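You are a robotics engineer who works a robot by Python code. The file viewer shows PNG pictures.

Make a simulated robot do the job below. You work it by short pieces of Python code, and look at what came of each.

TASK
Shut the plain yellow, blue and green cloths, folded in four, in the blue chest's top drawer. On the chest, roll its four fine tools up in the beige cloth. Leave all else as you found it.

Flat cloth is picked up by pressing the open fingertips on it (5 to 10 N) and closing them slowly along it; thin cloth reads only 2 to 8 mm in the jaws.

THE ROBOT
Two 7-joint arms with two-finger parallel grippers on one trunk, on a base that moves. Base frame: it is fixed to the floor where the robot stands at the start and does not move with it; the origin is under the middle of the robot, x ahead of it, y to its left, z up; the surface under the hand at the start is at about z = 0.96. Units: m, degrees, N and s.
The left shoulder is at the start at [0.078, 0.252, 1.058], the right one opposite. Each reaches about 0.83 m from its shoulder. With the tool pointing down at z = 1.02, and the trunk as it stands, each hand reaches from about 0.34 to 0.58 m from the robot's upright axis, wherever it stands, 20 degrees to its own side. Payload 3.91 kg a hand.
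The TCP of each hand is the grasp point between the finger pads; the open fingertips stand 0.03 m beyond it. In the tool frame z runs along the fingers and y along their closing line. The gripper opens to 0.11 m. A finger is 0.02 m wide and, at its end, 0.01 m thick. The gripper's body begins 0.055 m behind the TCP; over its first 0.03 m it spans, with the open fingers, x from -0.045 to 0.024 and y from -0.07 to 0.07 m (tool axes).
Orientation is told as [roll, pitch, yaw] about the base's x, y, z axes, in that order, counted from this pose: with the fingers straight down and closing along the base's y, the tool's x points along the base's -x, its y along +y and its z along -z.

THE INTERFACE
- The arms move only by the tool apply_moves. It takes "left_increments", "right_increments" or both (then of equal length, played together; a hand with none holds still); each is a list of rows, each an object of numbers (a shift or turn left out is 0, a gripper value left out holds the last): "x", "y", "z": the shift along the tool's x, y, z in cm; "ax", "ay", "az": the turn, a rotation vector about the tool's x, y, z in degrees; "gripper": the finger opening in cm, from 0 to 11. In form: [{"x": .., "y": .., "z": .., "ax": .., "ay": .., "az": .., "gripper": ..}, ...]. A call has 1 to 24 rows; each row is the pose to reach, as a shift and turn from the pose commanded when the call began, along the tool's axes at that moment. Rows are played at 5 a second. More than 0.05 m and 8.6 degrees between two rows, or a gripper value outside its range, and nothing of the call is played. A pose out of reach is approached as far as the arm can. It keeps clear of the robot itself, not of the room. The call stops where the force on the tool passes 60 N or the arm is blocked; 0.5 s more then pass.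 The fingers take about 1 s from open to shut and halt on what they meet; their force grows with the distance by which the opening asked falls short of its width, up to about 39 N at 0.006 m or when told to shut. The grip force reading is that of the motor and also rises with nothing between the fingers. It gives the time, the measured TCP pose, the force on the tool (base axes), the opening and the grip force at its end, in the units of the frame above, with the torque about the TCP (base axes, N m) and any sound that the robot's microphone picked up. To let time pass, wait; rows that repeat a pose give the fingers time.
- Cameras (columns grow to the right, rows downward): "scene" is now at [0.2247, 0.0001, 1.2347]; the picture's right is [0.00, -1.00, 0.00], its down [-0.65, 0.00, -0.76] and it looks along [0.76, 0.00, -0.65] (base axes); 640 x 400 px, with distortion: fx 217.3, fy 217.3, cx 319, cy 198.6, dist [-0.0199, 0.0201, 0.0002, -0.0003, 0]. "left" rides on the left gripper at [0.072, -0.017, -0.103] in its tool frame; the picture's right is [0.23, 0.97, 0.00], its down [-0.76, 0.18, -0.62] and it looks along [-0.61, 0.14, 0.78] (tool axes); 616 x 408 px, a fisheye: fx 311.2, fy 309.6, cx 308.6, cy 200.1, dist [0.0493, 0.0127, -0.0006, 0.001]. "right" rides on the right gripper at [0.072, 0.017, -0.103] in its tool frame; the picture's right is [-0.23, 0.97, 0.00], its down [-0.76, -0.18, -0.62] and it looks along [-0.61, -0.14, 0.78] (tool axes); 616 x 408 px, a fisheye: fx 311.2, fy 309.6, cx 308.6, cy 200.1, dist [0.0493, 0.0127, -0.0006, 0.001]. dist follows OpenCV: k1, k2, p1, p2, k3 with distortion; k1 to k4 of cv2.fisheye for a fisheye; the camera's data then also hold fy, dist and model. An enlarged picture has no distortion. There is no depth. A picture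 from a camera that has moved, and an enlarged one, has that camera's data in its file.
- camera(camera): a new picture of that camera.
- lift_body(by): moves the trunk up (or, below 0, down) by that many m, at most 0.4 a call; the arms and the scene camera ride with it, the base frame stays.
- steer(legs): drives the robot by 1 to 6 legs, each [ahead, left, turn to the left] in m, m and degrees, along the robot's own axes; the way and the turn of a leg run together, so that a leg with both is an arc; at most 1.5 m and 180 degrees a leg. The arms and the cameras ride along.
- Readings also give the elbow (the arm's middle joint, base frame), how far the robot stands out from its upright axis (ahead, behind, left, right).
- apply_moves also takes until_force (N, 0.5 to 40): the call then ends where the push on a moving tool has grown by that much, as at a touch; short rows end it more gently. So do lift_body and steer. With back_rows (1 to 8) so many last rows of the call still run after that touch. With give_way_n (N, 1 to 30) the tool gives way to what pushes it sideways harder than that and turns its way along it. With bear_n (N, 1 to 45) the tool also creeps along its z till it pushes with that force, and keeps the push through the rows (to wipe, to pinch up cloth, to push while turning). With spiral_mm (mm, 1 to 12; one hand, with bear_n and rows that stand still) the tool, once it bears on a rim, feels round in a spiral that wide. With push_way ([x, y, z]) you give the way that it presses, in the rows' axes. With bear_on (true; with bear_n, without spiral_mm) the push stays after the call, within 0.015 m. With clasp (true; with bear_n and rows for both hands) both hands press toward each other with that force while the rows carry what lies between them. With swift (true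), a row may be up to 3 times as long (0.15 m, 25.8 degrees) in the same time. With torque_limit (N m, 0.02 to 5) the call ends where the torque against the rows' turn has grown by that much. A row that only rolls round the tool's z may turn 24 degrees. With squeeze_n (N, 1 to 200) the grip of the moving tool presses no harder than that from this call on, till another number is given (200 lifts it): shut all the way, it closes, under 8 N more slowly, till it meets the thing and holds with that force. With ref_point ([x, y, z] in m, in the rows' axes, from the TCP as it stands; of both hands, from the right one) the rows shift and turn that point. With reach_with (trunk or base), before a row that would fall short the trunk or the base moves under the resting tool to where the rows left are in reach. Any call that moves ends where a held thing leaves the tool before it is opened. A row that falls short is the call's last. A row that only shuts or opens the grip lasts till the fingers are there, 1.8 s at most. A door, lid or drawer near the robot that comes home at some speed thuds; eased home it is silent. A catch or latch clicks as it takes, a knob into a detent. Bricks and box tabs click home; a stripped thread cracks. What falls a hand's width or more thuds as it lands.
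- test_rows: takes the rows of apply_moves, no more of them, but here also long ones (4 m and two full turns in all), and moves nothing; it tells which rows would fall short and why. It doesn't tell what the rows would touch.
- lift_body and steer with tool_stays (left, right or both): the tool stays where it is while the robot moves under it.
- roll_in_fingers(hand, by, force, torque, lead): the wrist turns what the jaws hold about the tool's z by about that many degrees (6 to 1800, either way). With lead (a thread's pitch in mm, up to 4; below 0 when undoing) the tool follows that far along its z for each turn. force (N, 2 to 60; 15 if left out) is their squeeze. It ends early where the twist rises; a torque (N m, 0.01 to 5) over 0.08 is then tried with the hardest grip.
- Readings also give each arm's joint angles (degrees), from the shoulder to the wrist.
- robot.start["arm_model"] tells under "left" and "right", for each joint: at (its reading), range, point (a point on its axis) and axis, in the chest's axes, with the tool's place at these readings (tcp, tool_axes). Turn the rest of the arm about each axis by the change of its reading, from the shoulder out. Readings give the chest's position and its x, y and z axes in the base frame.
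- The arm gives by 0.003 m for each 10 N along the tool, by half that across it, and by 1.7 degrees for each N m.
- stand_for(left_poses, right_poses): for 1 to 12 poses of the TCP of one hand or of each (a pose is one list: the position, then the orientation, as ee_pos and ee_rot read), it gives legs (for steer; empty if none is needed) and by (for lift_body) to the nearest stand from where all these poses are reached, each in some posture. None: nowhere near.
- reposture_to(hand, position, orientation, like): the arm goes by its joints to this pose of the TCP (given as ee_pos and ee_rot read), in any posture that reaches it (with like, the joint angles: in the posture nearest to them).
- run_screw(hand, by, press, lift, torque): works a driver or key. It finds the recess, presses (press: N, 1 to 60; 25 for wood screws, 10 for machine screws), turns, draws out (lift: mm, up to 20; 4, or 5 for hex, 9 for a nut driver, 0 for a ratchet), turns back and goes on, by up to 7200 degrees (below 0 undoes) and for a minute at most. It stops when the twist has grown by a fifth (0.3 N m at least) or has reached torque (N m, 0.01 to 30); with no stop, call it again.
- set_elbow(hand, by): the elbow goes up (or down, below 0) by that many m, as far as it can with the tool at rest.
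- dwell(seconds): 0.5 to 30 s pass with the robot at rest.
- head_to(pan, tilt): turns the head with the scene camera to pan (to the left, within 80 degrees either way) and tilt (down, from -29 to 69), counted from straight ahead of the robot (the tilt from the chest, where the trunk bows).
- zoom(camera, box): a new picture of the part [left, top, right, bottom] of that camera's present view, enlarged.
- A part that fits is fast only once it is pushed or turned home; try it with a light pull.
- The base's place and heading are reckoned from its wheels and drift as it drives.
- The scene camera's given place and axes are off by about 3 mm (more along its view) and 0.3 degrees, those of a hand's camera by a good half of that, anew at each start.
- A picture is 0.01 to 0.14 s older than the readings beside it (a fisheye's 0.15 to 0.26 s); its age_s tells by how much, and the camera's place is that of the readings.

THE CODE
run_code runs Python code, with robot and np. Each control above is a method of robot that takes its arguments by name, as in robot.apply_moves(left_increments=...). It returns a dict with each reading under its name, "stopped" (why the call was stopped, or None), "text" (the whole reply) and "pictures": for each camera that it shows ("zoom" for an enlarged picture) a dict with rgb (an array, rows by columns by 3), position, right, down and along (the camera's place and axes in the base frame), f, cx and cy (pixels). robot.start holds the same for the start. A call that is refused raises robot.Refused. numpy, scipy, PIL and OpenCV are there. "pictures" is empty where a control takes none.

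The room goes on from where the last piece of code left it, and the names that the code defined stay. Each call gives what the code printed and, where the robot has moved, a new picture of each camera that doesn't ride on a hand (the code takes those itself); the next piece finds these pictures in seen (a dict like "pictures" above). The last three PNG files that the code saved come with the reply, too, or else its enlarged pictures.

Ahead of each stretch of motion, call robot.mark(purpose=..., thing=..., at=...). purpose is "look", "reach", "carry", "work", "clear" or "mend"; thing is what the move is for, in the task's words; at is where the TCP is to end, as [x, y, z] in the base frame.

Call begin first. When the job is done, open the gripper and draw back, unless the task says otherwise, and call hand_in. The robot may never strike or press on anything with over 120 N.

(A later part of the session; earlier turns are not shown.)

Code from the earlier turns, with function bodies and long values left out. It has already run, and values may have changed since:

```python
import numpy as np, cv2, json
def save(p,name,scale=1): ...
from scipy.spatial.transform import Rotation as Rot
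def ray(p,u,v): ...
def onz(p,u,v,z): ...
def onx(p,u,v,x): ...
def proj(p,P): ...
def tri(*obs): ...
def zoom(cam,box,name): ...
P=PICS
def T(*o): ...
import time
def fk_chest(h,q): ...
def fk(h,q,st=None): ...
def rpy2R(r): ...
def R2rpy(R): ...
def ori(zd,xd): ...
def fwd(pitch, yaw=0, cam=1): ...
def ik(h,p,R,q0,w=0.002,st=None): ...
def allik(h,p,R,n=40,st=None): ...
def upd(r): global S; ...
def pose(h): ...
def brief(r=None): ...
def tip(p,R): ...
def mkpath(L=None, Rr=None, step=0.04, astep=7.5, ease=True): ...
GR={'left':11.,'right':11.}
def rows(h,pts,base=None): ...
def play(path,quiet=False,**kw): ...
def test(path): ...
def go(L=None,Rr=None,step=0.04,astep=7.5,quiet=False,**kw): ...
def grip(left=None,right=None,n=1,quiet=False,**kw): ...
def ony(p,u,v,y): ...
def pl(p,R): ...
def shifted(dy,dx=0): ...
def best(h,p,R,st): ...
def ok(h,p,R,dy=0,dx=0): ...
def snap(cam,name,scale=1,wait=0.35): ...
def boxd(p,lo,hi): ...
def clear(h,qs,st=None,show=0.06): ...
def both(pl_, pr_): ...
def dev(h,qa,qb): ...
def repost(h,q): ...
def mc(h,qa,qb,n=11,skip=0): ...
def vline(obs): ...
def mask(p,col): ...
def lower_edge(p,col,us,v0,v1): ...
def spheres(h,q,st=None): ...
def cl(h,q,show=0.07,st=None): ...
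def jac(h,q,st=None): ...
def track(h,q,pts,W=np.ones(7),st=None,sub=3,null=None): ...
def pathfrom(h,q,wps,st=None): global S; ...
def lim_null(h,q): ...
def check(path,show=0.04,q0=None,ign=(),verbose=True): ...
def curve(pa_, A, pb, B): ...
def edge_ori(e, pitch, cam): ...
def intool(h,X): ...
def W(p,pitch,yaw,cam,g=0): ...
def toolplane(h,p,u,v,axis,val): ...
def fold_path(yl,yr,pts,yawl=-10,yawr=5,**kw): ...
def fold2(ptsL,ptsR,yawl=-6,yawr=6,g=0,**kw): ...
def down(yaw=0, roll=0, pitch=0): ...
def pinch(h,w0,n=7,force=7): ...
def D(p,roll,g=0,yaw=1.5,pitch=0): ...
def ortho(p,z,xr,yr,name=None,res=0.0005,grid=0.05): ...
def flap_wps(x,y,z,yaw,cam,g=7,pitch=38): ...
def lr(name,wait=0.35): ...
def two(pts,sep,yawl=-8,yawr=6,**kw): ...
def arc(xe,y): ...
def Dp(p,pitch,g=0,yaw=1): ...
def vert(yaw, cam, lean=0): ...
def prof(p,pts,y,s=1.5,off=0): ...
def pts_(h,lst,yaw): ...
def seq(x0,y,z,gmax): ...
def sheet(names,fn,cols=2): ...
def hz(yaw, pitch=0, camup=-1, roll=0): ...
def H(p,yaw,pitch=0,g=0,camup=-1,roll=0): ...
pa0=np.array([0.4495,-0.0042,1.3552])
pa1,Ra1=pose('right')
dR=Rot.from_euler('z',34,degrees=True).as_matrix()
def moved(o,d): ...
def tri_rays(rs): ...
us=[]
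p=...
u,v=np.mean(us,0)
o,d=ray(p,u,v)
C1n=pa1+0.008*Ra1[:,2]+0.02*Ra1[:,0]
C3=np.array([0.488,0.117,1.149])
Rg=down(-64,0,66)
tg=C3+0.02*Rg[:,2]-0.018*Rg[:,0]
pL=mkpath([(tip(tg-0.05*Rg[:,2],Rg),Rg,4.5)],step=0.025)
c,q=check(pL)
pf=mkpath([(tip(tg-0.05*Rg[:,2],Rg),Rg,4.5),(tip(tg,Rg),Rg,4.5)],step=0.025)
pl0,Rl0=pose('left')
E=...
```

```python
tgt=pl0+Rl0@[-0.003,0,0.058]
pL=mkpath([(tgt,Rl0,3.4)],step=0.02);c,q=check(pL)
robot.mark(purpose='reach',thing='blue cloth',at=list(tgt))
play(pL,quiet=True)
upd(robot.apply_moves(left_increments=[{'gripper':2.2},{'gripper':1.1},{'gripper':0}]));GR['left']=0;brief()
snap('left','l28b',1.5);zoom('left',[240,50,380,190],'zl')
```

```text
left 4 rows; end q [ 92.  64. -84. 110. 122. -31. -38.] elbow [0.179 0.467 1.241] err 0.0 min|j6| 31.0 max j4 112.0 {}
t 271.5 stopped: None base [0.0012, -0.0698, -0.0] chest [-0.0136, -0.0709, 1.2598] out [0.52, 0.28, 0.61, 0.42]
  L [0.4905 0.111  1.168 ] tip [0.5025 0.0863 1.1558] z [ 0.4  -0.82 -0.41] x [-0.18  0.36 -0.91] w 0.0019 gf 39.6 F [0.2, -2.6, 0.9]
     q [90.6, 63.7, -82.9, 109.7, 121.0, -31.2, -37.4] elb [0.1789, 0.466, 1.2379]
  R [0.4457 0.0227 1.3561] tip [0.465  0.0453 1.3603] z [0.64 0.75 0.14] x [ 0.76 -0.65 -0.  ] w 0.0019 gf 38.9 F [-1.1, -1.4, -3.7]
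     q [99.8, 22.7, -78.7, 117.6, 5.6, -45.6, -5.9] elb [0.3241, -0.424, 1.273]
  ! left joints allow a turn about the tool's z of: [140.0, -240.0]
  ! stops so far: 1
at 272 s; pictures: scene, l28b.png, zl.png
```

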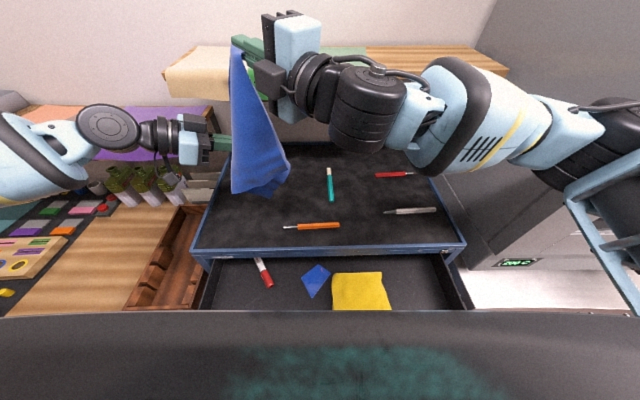

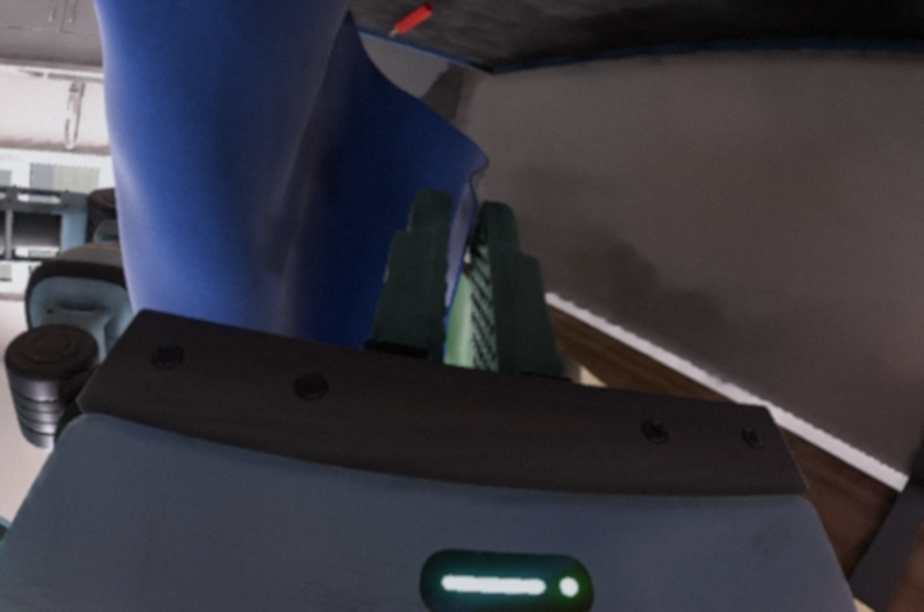

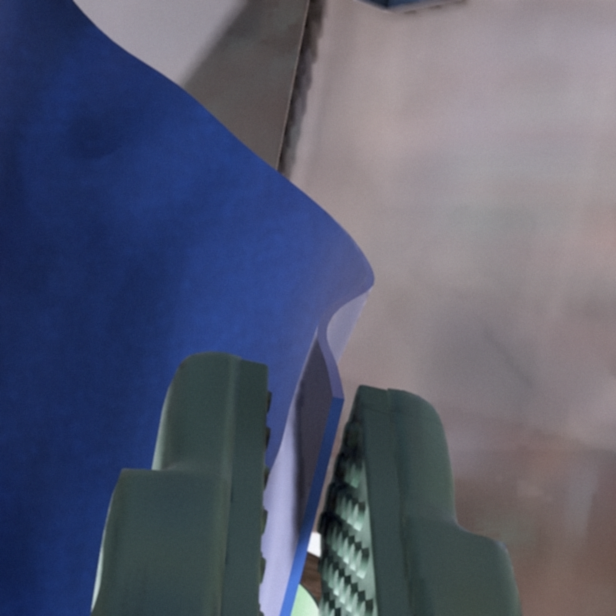

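```python
p=snap('left','l28b',1.5,0.5);print(p.get('age_s'));zoom('left',[240,50,380,190],'zl')
for ry in (40,30):
    Lw=[Dp([0.495,0.13,1.175],55,0,-64),(tip([0.48,0.16,1.215],fwd(-42,-35,1)@Rot.from_euler('z',25,degrees=True).as_matrix()),fwd(-42,-35,1)@Rot.from_euler('z',25,degrees=True).as_matrix(),0),W([0.462,0.168,1.25],-25,-12,1)]
    Rw_=[W([0.466,0.01,1.345],2,48,-1),W([0.462,-0.03,1.295],-8,(48+ry)/2,-1),W([0.458,-0.045,1.25],-18,ry,-1)]
    pp=mkpath(Lw,Rw_,step=0.022,astep=6);c,q=check(pp);test(pp)
    print([round(float(np.linalg.norm(a[0]+0.02*a[1][:,2]-b[0]-0.02*b[1][:,2])),3) for a,b in zip(pp['left'],pp['right'])])
print(Rot.from_matrix(pose('left')[1].T@fwd(-24,-64,1)).as_rotvec(degrees=True))
```

```text
0.227
left 28 rows; end q [106.  71. -79. 140.  49. -67. -23.] elbow [0.142 0.485 1.283] err 0.0 min|j6| 35.0 max j4 140.0 {}
right 28 rows; end q [109.  35. -89. 129.  33. -56. -12.] elbow [ 0.291 -0.488  1.312] err 0.0 min|j6| 46.0 max j4 129.0 {'oven': (-0.002, 'upper', 10)}
28 rows: every row is in reach
[0.209, 0.212, 0.214, 0.213, 0.213, 0.213, 0.213, 0.214, 0.215, 0.215, 0.216, 0.216, 0.217, 0.217, 0.217, 0.217, 0.217, 0.216, 0.216, 0.215, 0.215, 0.215, 0.215, 0.215, 0.216, 0.218, 0.22, 0.221]
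left 28 rows; end q [106.  71. -79. 140.  49. -67. -23.] elbow [0.142 0.485 1.283] err 0.0 min|j6| 35.0 max j4 140.0 {}
right 28 rows; end q [108.  29. -87. 130.  30. -72.  -6.] elbow [ 0.308 -0.457  1.31 ] err 0.0 min|j6| 46.0 max j4 130.0 {'oven': (-0.002, 'upper', 8)}
28 rows: every row is in reach
[0.209, 0.212, 0.214, 0.213, 0.213, 0.213, 0.213, 0.214, 0.214, 0.215, 0.216, 0.216, 0.217, 0.217, 0.217, 0.217, 0.216, 0.216, 0.215, 0.215, 0.214, 0.214, 0.214, 0.214, 0.215, 0.217, 0.219, 0.22]
[-0.092   0.0923 90.0813]
at 272 s; pictures: scene, l28b.png, zl.png
```

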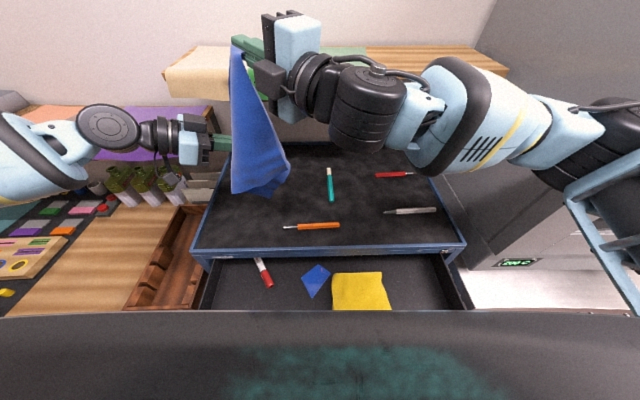

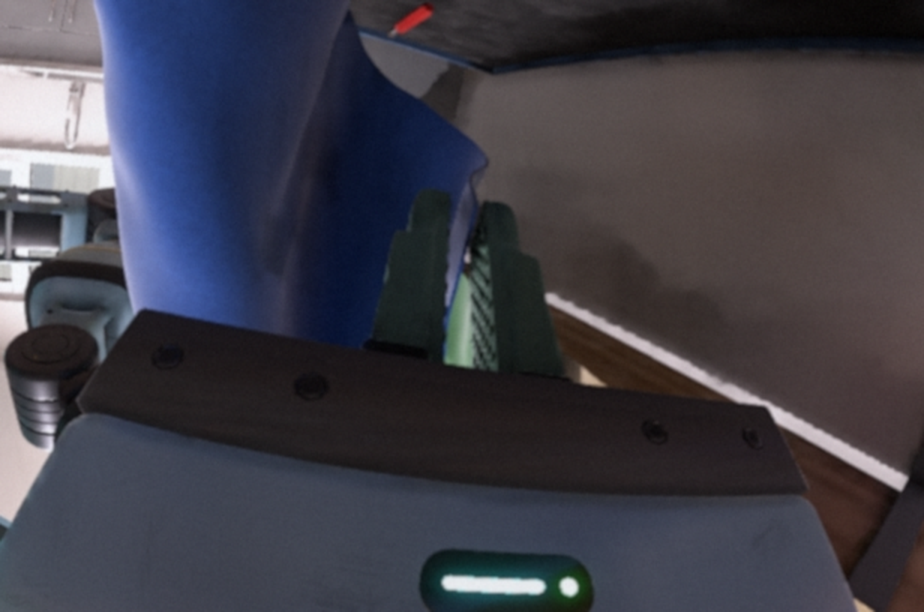

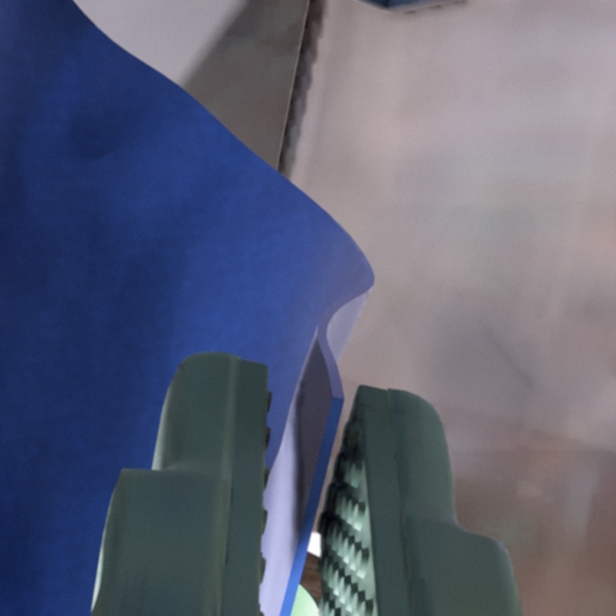

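```python
def rz(R,a): return R@Rot.from_euler('z',a,degrees=True).as_matrix()
def Wr(p,pitch,yaw,cam,roll,g=0):
    R=rz(fwd(pitch,yaw,cam),roll);return (tip(p,R),R,g)
for ry in (28,22):
    Lw=[Wr([0.492,0.135,1.178],-34,-52,1,-62),Wr([0.475,0.168,1.218],-34,-30,1,-28),W([0.462,0.176,1.245],-26,-12,1)]
    Rw_=[W([0.468,0.02,1.34],4,38,-1),W([0.464,-0.022,1.295],-5,ry+2,-1),W([0.458,-0.036,1.245],-16,ry,-1)]
    pp=mkpath(Lw,Rw_,step=0.022,astep=6.5);c,q=check(pp);test(pp)
    print([round(float(np.linalg.norm(a[0]+0.02*a[1][:,2]-b[0]-0.02*b[1][:,2])),3) for a,b in zip(pp['left'],pp['right'])])
    if c>0.015: break
```

```text
left 14 rows; end q [112.  72. -86. 140.  50. -65. -24.] elbow [0.131 0.489 1.291] err 0.0 min|j6| 32.0 max j4 140.0 {}
right 14 rows; end q [101.  25. -83. 129.  25. -78.  -8.] elbow [ 0.319 -0.439  1.279] err 0.0 min|j6| 48.0 max j4 129.0 {'oven': (0.015, 'upper', 11)}
14 rows: every row is in reach
[0.21, 0.207, 0.205, 0.204, 0.203, 0.203, 0.205, 0.209, 0.212, 0.212, 0.214, 0.215, 0.218, 0.218]
left 14 rows; end q [112.  72. -86. 140.  50. -65. -24.] elbow [0.131 0.489 1.291] err 0.0 min|j6| 32.0 max j4 140.0 {}
right 14 rows; end q [100.  21. -83. 128.  23. -87.  -6.] elbow [ 0.327 -0.415  1.275] err 0.0 min|j6| 48.0 max j4 129.0 {'oven': (0.029, 'upper', 0)}
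14 rows: every row is in reach
[0.21, 0.207, 0.205, 0.204, 0.203, 0.203, 0.205, 0.208, 0.211, 0.211, 0.212, 0.214, 0.217, 0.218]
at 272 s; pictures: scene
```

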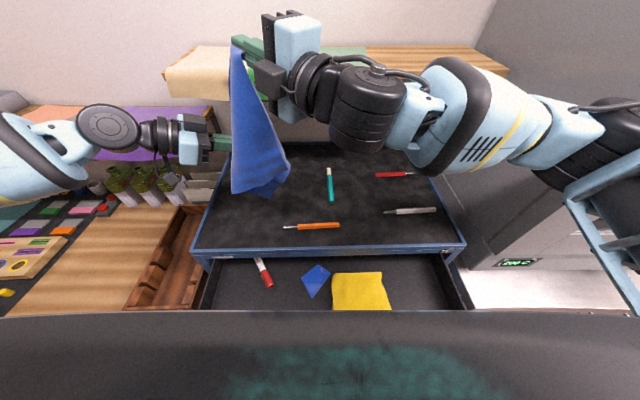

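```python
robot.mark(purpose='mend',thing='blue cloth',at=list(pp['left'][-1][0]))
play(pp)
snap('scene','s29',2,0.8);lr('a29',0)
```

```text
t 274.7 stopped: None base [0.0012, -0.0698, -0.0] chest [-0.0138, -0.0709, 1.2599] out [0.47, 0.28, 0.62, 0.41]
  L [0.4359 0.1799 1.2597] tip [0.4623 0.1743 1.2465] z [ 0.88 -0.19 -0.44] x [0.21 0.98 0.01] w 0.0019 gf 38.8 F [1.2, -7.9, 0.7]
     q [114.0, 71.9, -87.9, 139.5, 50.2, -64.4, -23.5] elb [0.1321, 0.4881, 1.2949]
  R [ 0.4306 -0.0451  1.2539] tip [ 0.4572 -0.034   1.2457] z [ 0.89  0.37 -0.27] x [ 0.39 -0.92  0.  ] w 0.0019 gf 38.9 F [0.0, 3.9, -2.0]
     q [100.8, 21.3, -83.0, 128.5, 23.6, -86.5, -5.8] elb [0.3259, -0.4159, 1.2781]
  ! left joints allow a turn about the tool's z of: [150.0, -200.0]
  ! right joints allow a turn about the tool's z of: [180.0, -190.0]
  ! stops so far: 1
at 276 s; pictures: scene, s29.png, lra29.png
```

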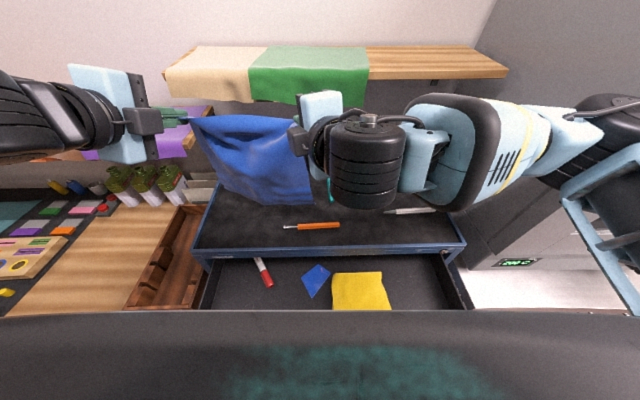

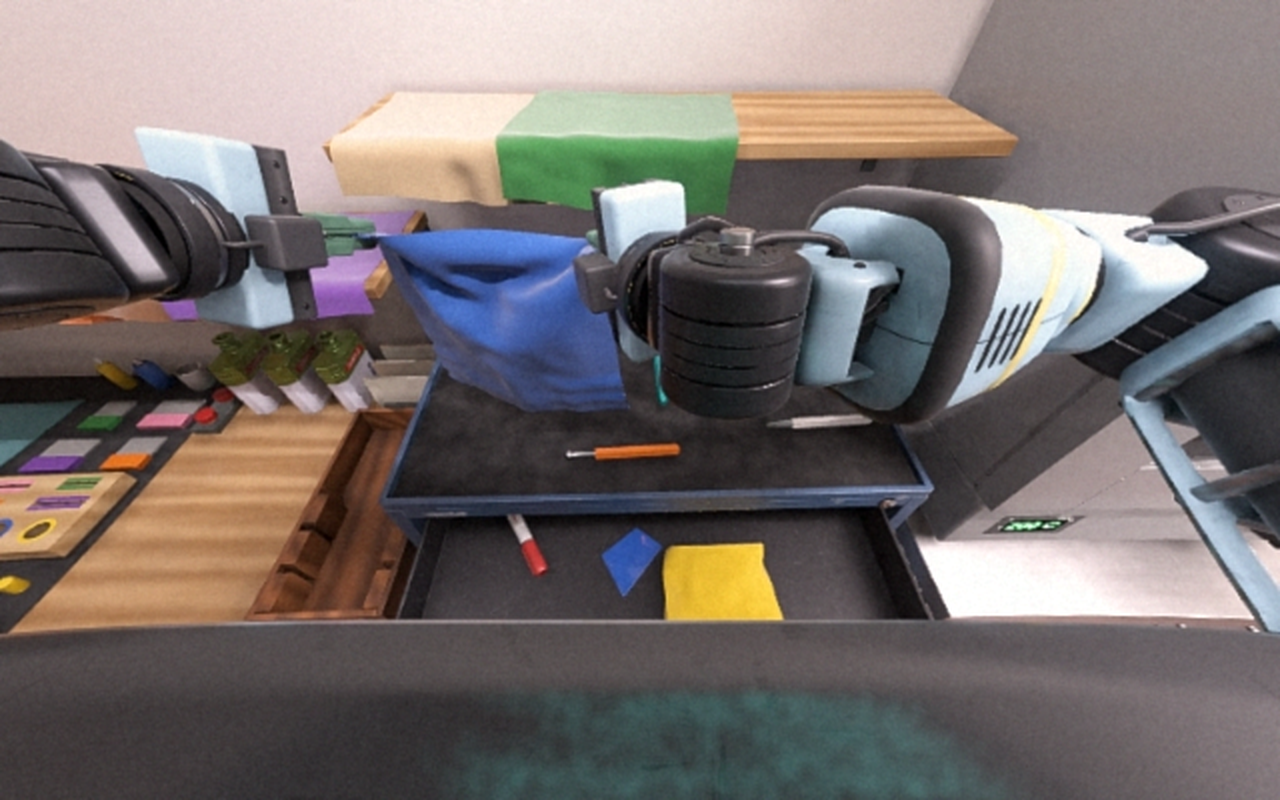

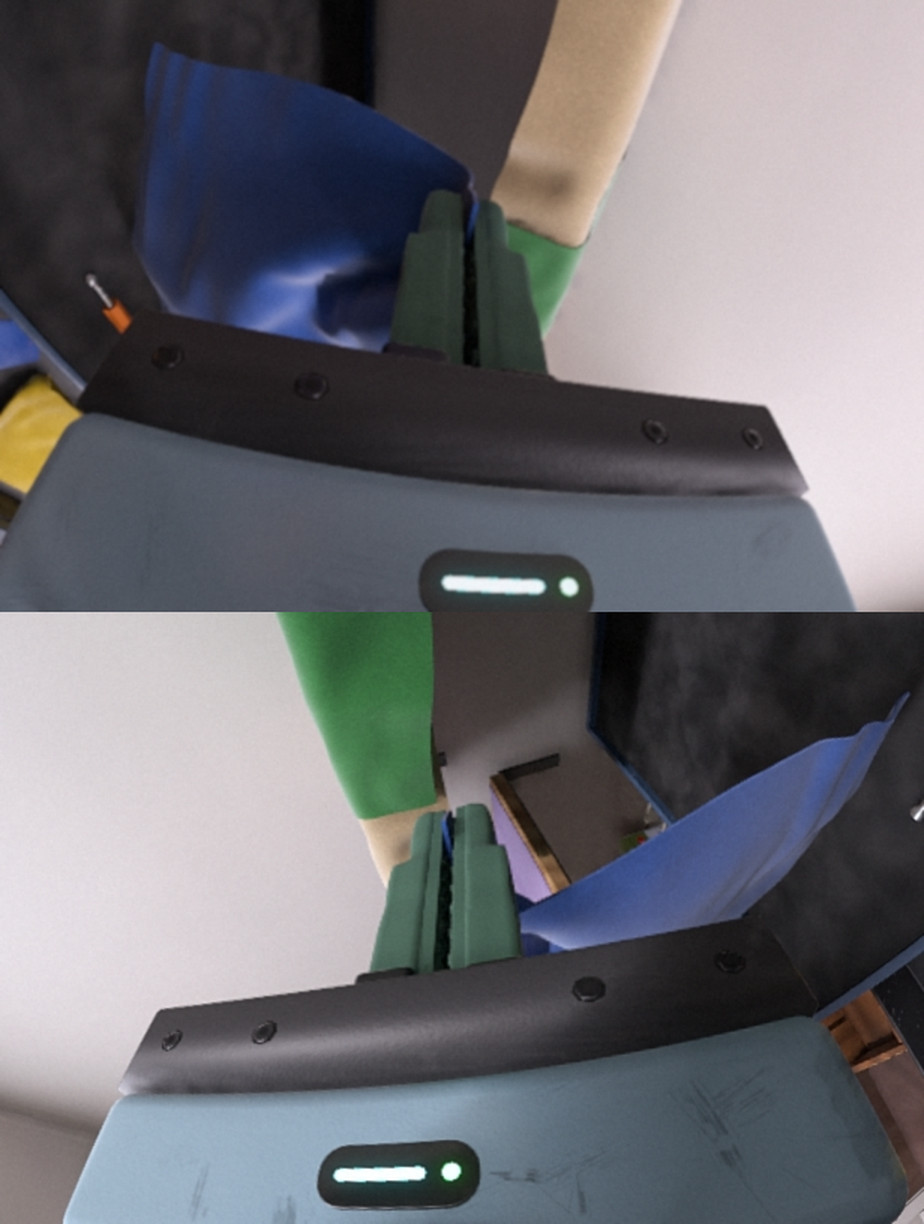

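```python
zoom('scene',[185,105,325,215],'zs');zoom('right',[260,110,400,240],'zr')
print('BL',T(('s29',441,367,2),('la29',156,43,1.5)))
print('BR',T(('s29',627,407,2),('ra29',908,692-612,1.5)))
print(curve(P['s29'],[(240,194),(252,200),(262,205)],P['la29'],np.array([(156,43),(147,100),(143,180),(134,240),(160,305)])/1.5).round(3))
```

```text
BL (array([0.4923, 0.1879, 1.0453]), [0.0072, 0.0072])
BR (array([ 0.4464, -0.0557,  1.0304]), [0.0007, 0.0007])
[[0.415 0.101 1.097 0.   ]
 [0.425 0.084 1.065 0.   ]
 [0.514 0.1   0.943 0.   ]]
at 276 s; pictures: zs.png, zr.png
```

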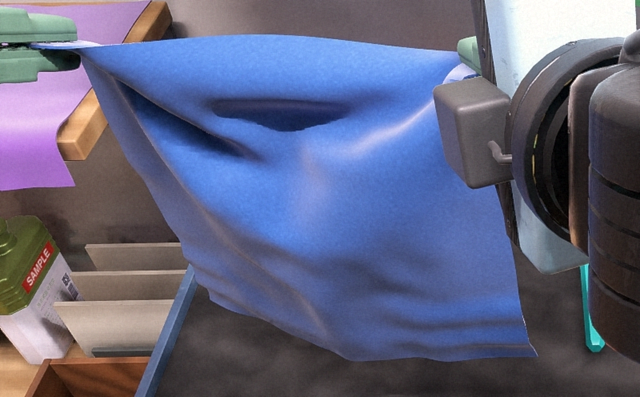

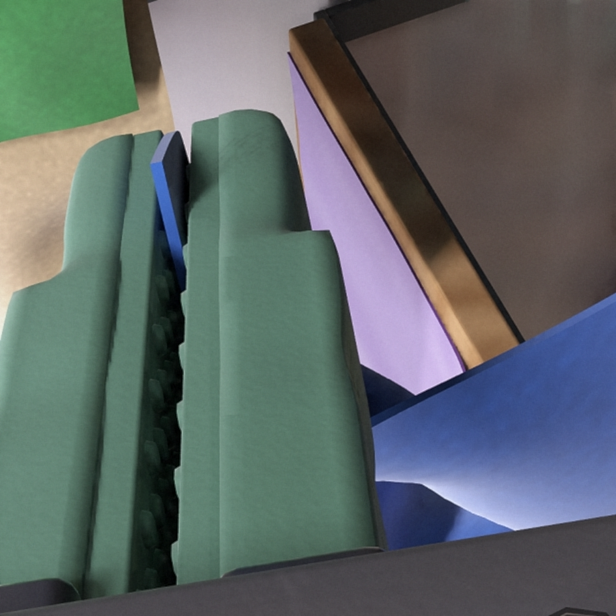

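```python
yl_,yr_=0.170,-0.037
p1=mkpath([W([0.458,yl_,1.19],-34,-12,1)],[W([0.474,yr_,1.19],-22,24,-1)],step=0.012)
c,q=check(p1)
robot.mark(purpose='work',thing='blue cloth',at=[0.51,yl_,1.15])
play(p1)
snap('scene','s30',2,0.6);lr('a30',0)
```

```text
left 6 rows; end q [111.  70. -91. 139.  51. -66. -23.] elbow [0.144 0.484 1.287] err 0.0 min|j6| 65.0 max j4 140.0 {}
right 6 rows; end q [ 97.  23. -86. 125.  24. -80.  -8.] elbow [ 0.324 -0.426  1.254] err 0.0 min|j6| 80.0 max j4 128.0 {'oven': (0.027, 'upper', 5)}
t 277.8 stopped: None base [0.0012, -0.0698, -0.0] chest [-0.0138, -0.0709, 1.26] out [0.48, 0.28, 0.62, 0.41]
  L [0.4331 0.1751 1.2065] tip [0.4574 0.17   1.1897] z [ 0.81 -0.17 -0.56] x [0.21 0.98 0.  ] w 0.0019 gf 39.0 F [1.8, -8.4, 0.4]
     q [109.5, 70.1, -90.2, 139.3, 50.9, -66.2, -23.2] elb [0.144, 0.4839, 1.2859]
  R [ 0.4477 -0.0477  1.2007] tip [ 0.4731 -0.0363  1.1894] z [ 0.85  0.38 -0.38] x [ 0.41 -0.91 -0.  ] w 0.0019 gf 38.8 F [-1.0, 5.1, -1.6]
     q [96.2, 23.0, -85.6, 125.5, 24.2, -80.7, -8.0] elb [0.324, -0.4258, 1.2499]
  ! left joints allow a turn about the tool's z of: [170.0, -200.0]
  ! right joints allow a turn about the tool's z of: [190.0, -190.0]
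  ! stops so far: 1
at 278 s; pictures: scene, s30.png, lra30.png
```

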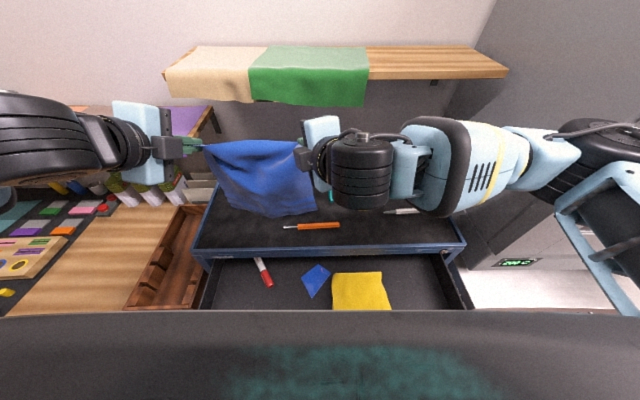

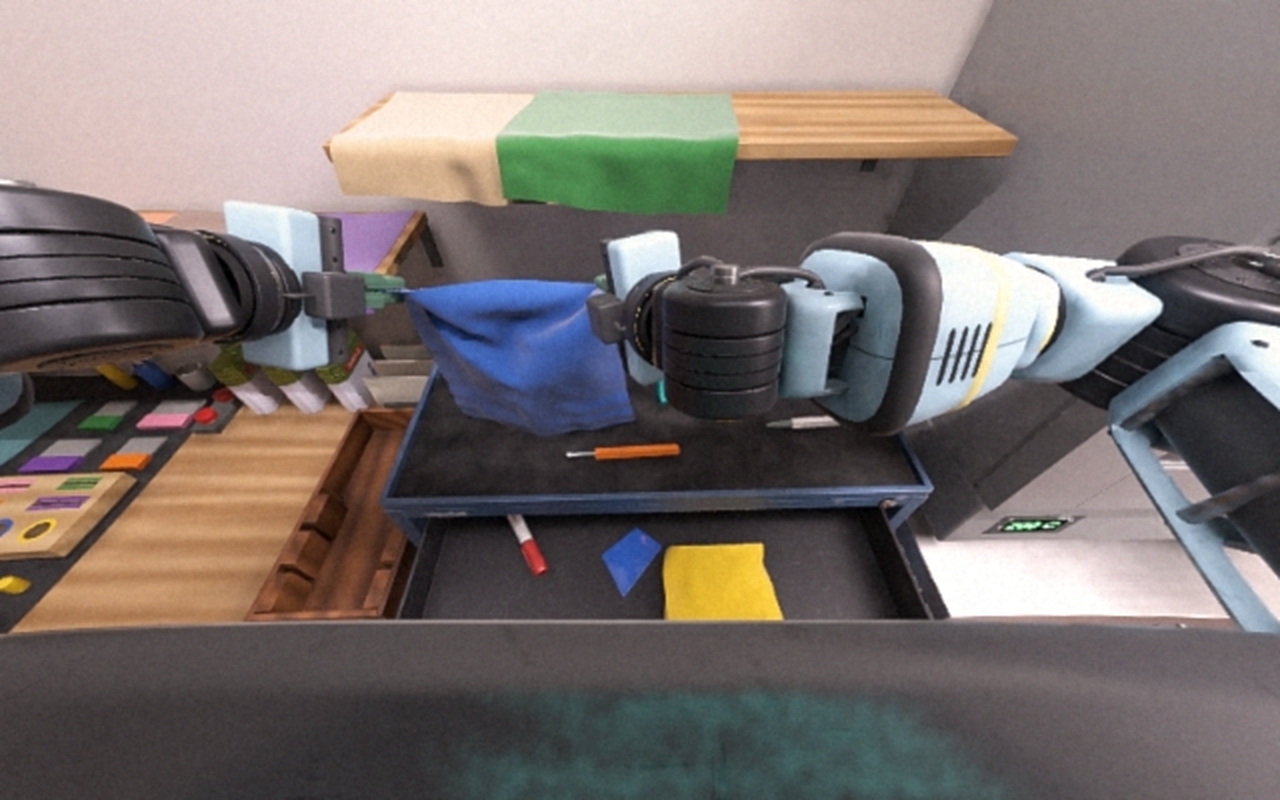

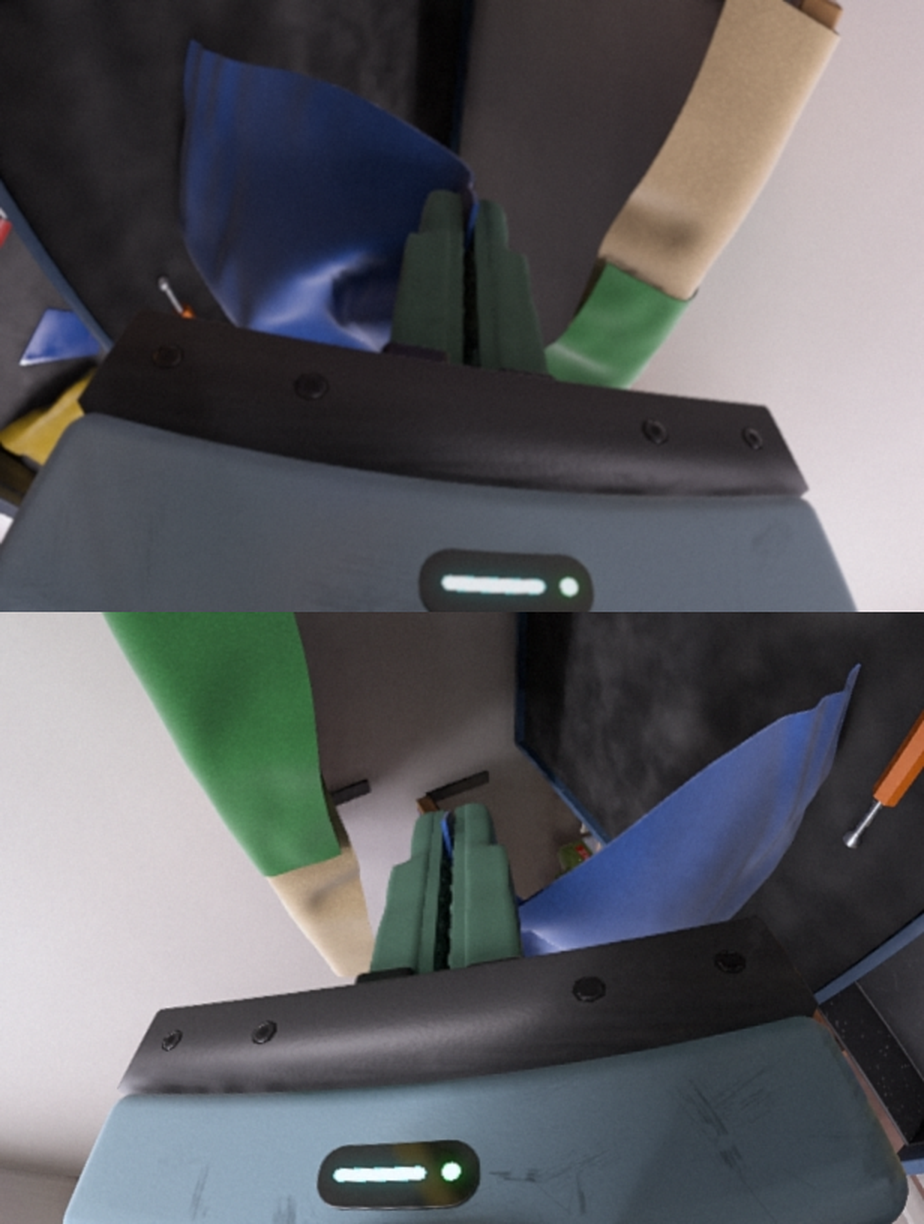

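```python
print('BL',T(('s30',461,408,2),('la30',191,41,1.5)),'BR',T(('s30',634,422,2),('ra30',859,664-612,1.5)))
yl_,yr_=0.166,-0.034
p2=mkpath([W([0.468,yl_,1.175],-36,-12,1),W([0.495,yl_,1.162],-37,-11,1),W([0.525,yl_,1.147],-38,-10,1),W([0.545,yl_,1.11],-40,-9,1)],
          [W([0.482,yr_,1.18],-24,25,-1),W([0.506,yr_,1.168],-27,26,-1),W([0.532,yr_,1.15],-30,28,-1),W([0.55,yr_,1.11],-33,30,-1)],step=[0.018,0.028,0.028,0.022],ease=False)
c,q=check(p2)
if c>0.012:
    play(p2)
    snap('scene','s31',2);lr('a31',0);zoom('scene',[210,130,340,230],'zs')
```

```text
BL (array([0.4844, 0.1806, 0.9752]), [0.0057, 0.0057]) BR (array([ 0.4693, -0.0628,  0.9738]), [0.002, 0.002])
left 6 rows; end q [101.  58. -95. 120.  46. -60. -24.] elbow [0.206 0.448 1.267] err 0.0 min|j6| 60.0 max j4 137.0 {}
right 6 rows; end q [ 93.  23. -89. 106.  35. -60. -23.] elbow [ 0.322 -0.427  1.23 ] err 0.0 min|j6| 60.0 max j4 124.0 {'oven': (0.024, 'upper', 2)}
t 280.3 stopped: None base [0.0012, -0.0698, -0.0] chest [-0.0133, -0.0709, 1.2594] out [0.56, 0.28, 0.59, 0.41]
  L [0.5218 0.1708 1.1282] tip [0.5446 0.1671 1.109 ] z [ 0.76 -0.12 -0.64] x [ 0.15  0.99 -0.01] w 0.0019 gf 39.2 F [0.4, -2.9, 0.8]
     q [101.6, 58.6, -95.5, 120.3, 45.5, -59.8, -23.1] elb [0.2049, 0.45, 1.2661]
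  R [ 0.5289 -0.0496  1.126 ] tip [ 0.5508 -0.0373  1.1096] z [ 0.73  0.41 -0.55] x [ 0.49 -0.87  0.  ] w 0.0019 gf 38.7 F [0.0, -0.6, -1.8]
     q [93.1, 23.6, -88.9, 106.5, 34.7, -60.4, -22.6] elb [0.3229, -0.429, 1.2301]
  ! left joints allow a turn about the tool's z of: [180.0, -280.0]
  ! right joints allow a turn about the tool's z of: [220.0, -220.0]
  ! stops so far: 1
at 281 s; pictures: scene, s31.png, lra31.png, zs.png
```

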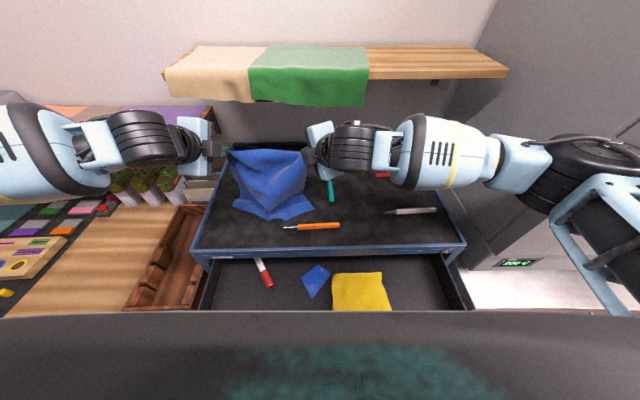

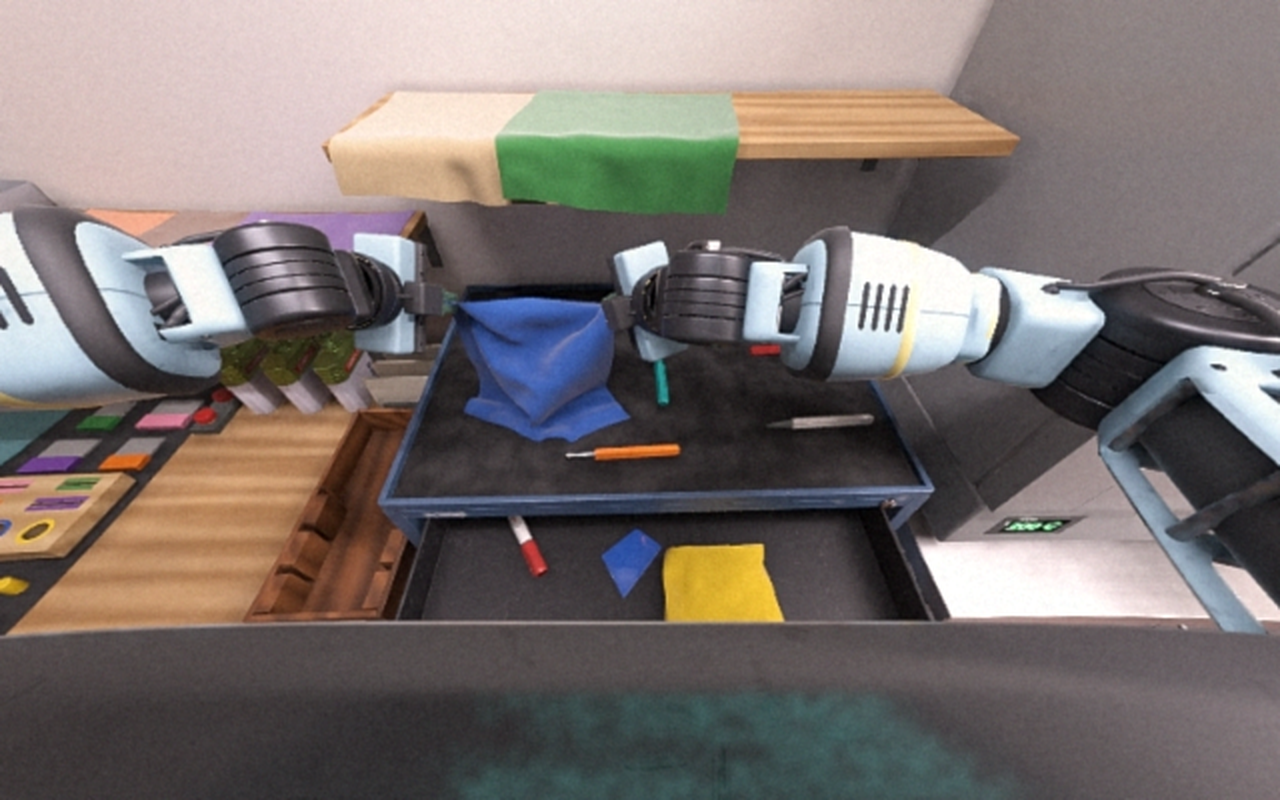

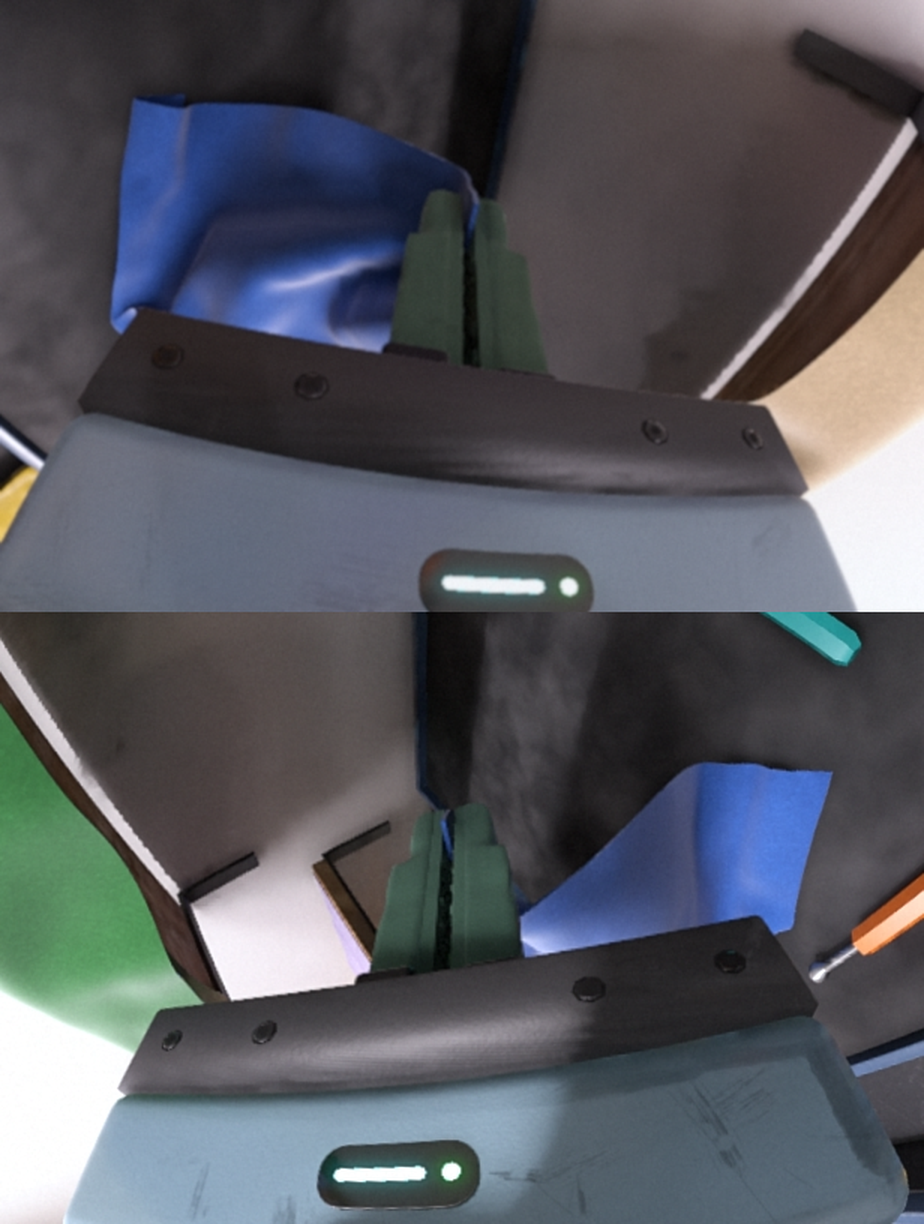

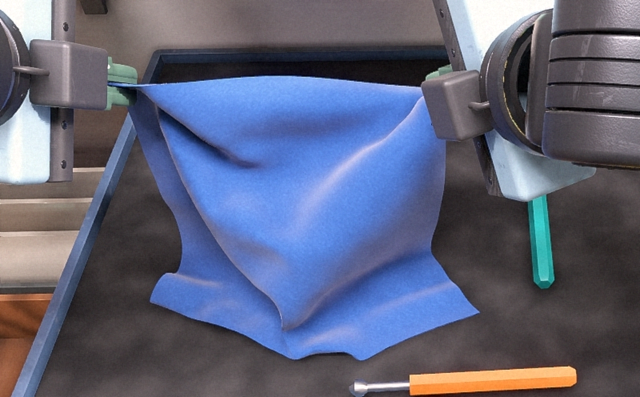

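```python
for ya,pt in [(28,10),(22,10),(35,12)]:
    pp=mkpath([W([0.515,0.168,1.17],-34,-10,1),W([0.475,0.17,1.22],-30,-12,1),W([0.46,0.17,1.232],-30,-12,1)],
          [H([0.52,-0.034,1.17],29,-18,0,camup=1,roll=60),H([0.475,-0.033,1.22],ya,0,0,camup=1,roll=20),H([0.458,-0.033,1.232],ya,pt,0,camup=1)],step=0.02,astep=7)
    c,q=check(pp);test(pp)
print(Rot.from_matrix(pose('right')[1].T@hz(30,-33,1,90)).as_rotvec(degrees=True))
```

```text
left 16 rows; end q [113.  70. -87. 139.  54. -67. -24.] elbow [0.141 0.484 1.295] err 0.0 min|j6| 60.0 max j4 139.0 {}
right 16 rows; end q [ 113.   19. -117.  130.  -16.  -85.  -63.] elbow [ 0.322 -0.407  1.329] err 0.0 min|j6| 61.0 max j4 130.0 {'oven': (0.014, 'upper', 5)}
16 rows: every row is in reach
left 16 rows; end q [113.  70. -87. 139.  54. -67. -24.] elbow [0.141 0.484 1.295] err 0.0 min|j6| 60.0 max j4 139.0 {}
right 16 rows; end q [ 116.   14. -118.  129.  -10.  -94.  -61.] elbow [ 0.325 -0.376  1.342] err 0.0 min|j6| 61.0 max j4 129.0 {'oven': (0.014, 'upper', 4)}
16 rows: every row is in reach
left 16 rows; end q [113.  70. -87. 139.  54. -67. -24.] elbow [0.141 0.484 1.295] err 0.0 min|j6| 60.0 max j4 139.0 {}
right 16 rows; end q [ 109.   25. -115.  129.  -25.  -75.  -63.] elbow [ 0.316 -0.44   1.304] err 0.0 min|j6| 61.0 max j4 129.0 {'oven': (0.006, 'upper', 11)}
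16 rows: every row is in reach
[ 0.2005 -0.5572 -0.2439]
at 281 s; pictures: scene
```

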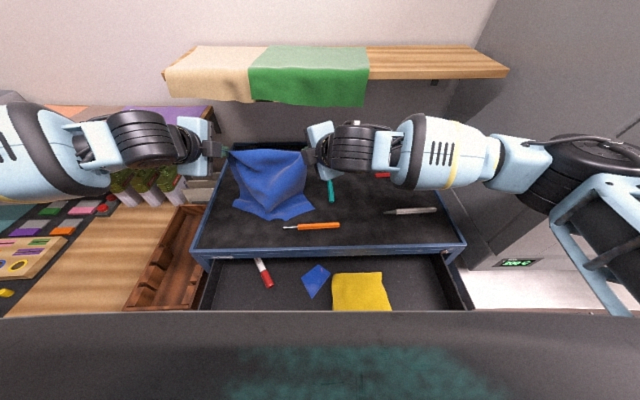

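```python
pp=mkpath([W([0.515,0.169,1.17],-34,-10,1),W([0.475,0.172,1.22],-30,-12,1),W([0.46,0.172,1.232],-30,-12,1)],
          [H([0.52,-0.032,1.17],23,-16,0,camup=1,roll=62),H([0.475,-0.032,1.22],24,2,0,camup=1,roll=20),H([0.458,-0.032,1.232],26,12,0,camup=1)],step=0.02,astep=7)
c,q=check(pp)
if c>0.018:
    robot.mark(purpose='mend',thing='blue cloth',at=list(pp['left'][-1][0]))
    play(pp)
    snap('scene','s32',2,0.7);lr('a32',0);zoom('scene',[185,105,335,220],'zs')
```

```text
left 16 rows; end q [114.  71. -87. 139.  54. -66. -24.] elbow [0.139 0.485 1.295] err 0.0 min|j6| 60.0 max j4 139.0 {}
right 16 rows; end q [ 116.   15. -121.  129.  -15.  -90.  -59.] elbow [ 0.323 -0.385  1.344] err 0.0 min|j6| 62.0 max j4 129.0 {'oven': (0.025, 'upper', 0)}
t 284.4 stopped: None base [0.0012, -0.0698, -0.0] chest [-0.0136, -0.071, 1.2597] out [0.47, 0.28, 0.62, 0.39]
  L [0.4366 0.1756 1.2478] tip [0.4619 0.1703 1.2326] z [ 0.84 -0.18 -0.51] x [0.21 0.98 0.  ] w 0.0019 gf 39.2 F [1.1, -7.6, 0.2]
     q [113.7, 70.0, -87.7, 138.3, 54.2, -66.9, -24.4] elb [0.1431, 0.483, 1.2971]
  R [ 0.4315 -0.0442  1.226 ] tip [ 0.4577 -0.0311  1.2324] z [0.87 0.44 0.21] x [-0.19 -0.09  0.98] w 0.0019 gf 38.2 F [-0.7, 3.8, -2.7]
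     q [116.6, 14.9, -121.4, 128.5, -15.9, -90.2, -57.7] elb [0.3222, -0.3841, 1.3471]
  ! left joints allow a turn about the tool's z of: [150.0, -200.0]
  ! right joints allow a turn about the tool's z of: [300.0, -90.0]
  ! stops so far: 1
at 285 s; pictures: scene, s32.png, lra32.png, zs.png
```

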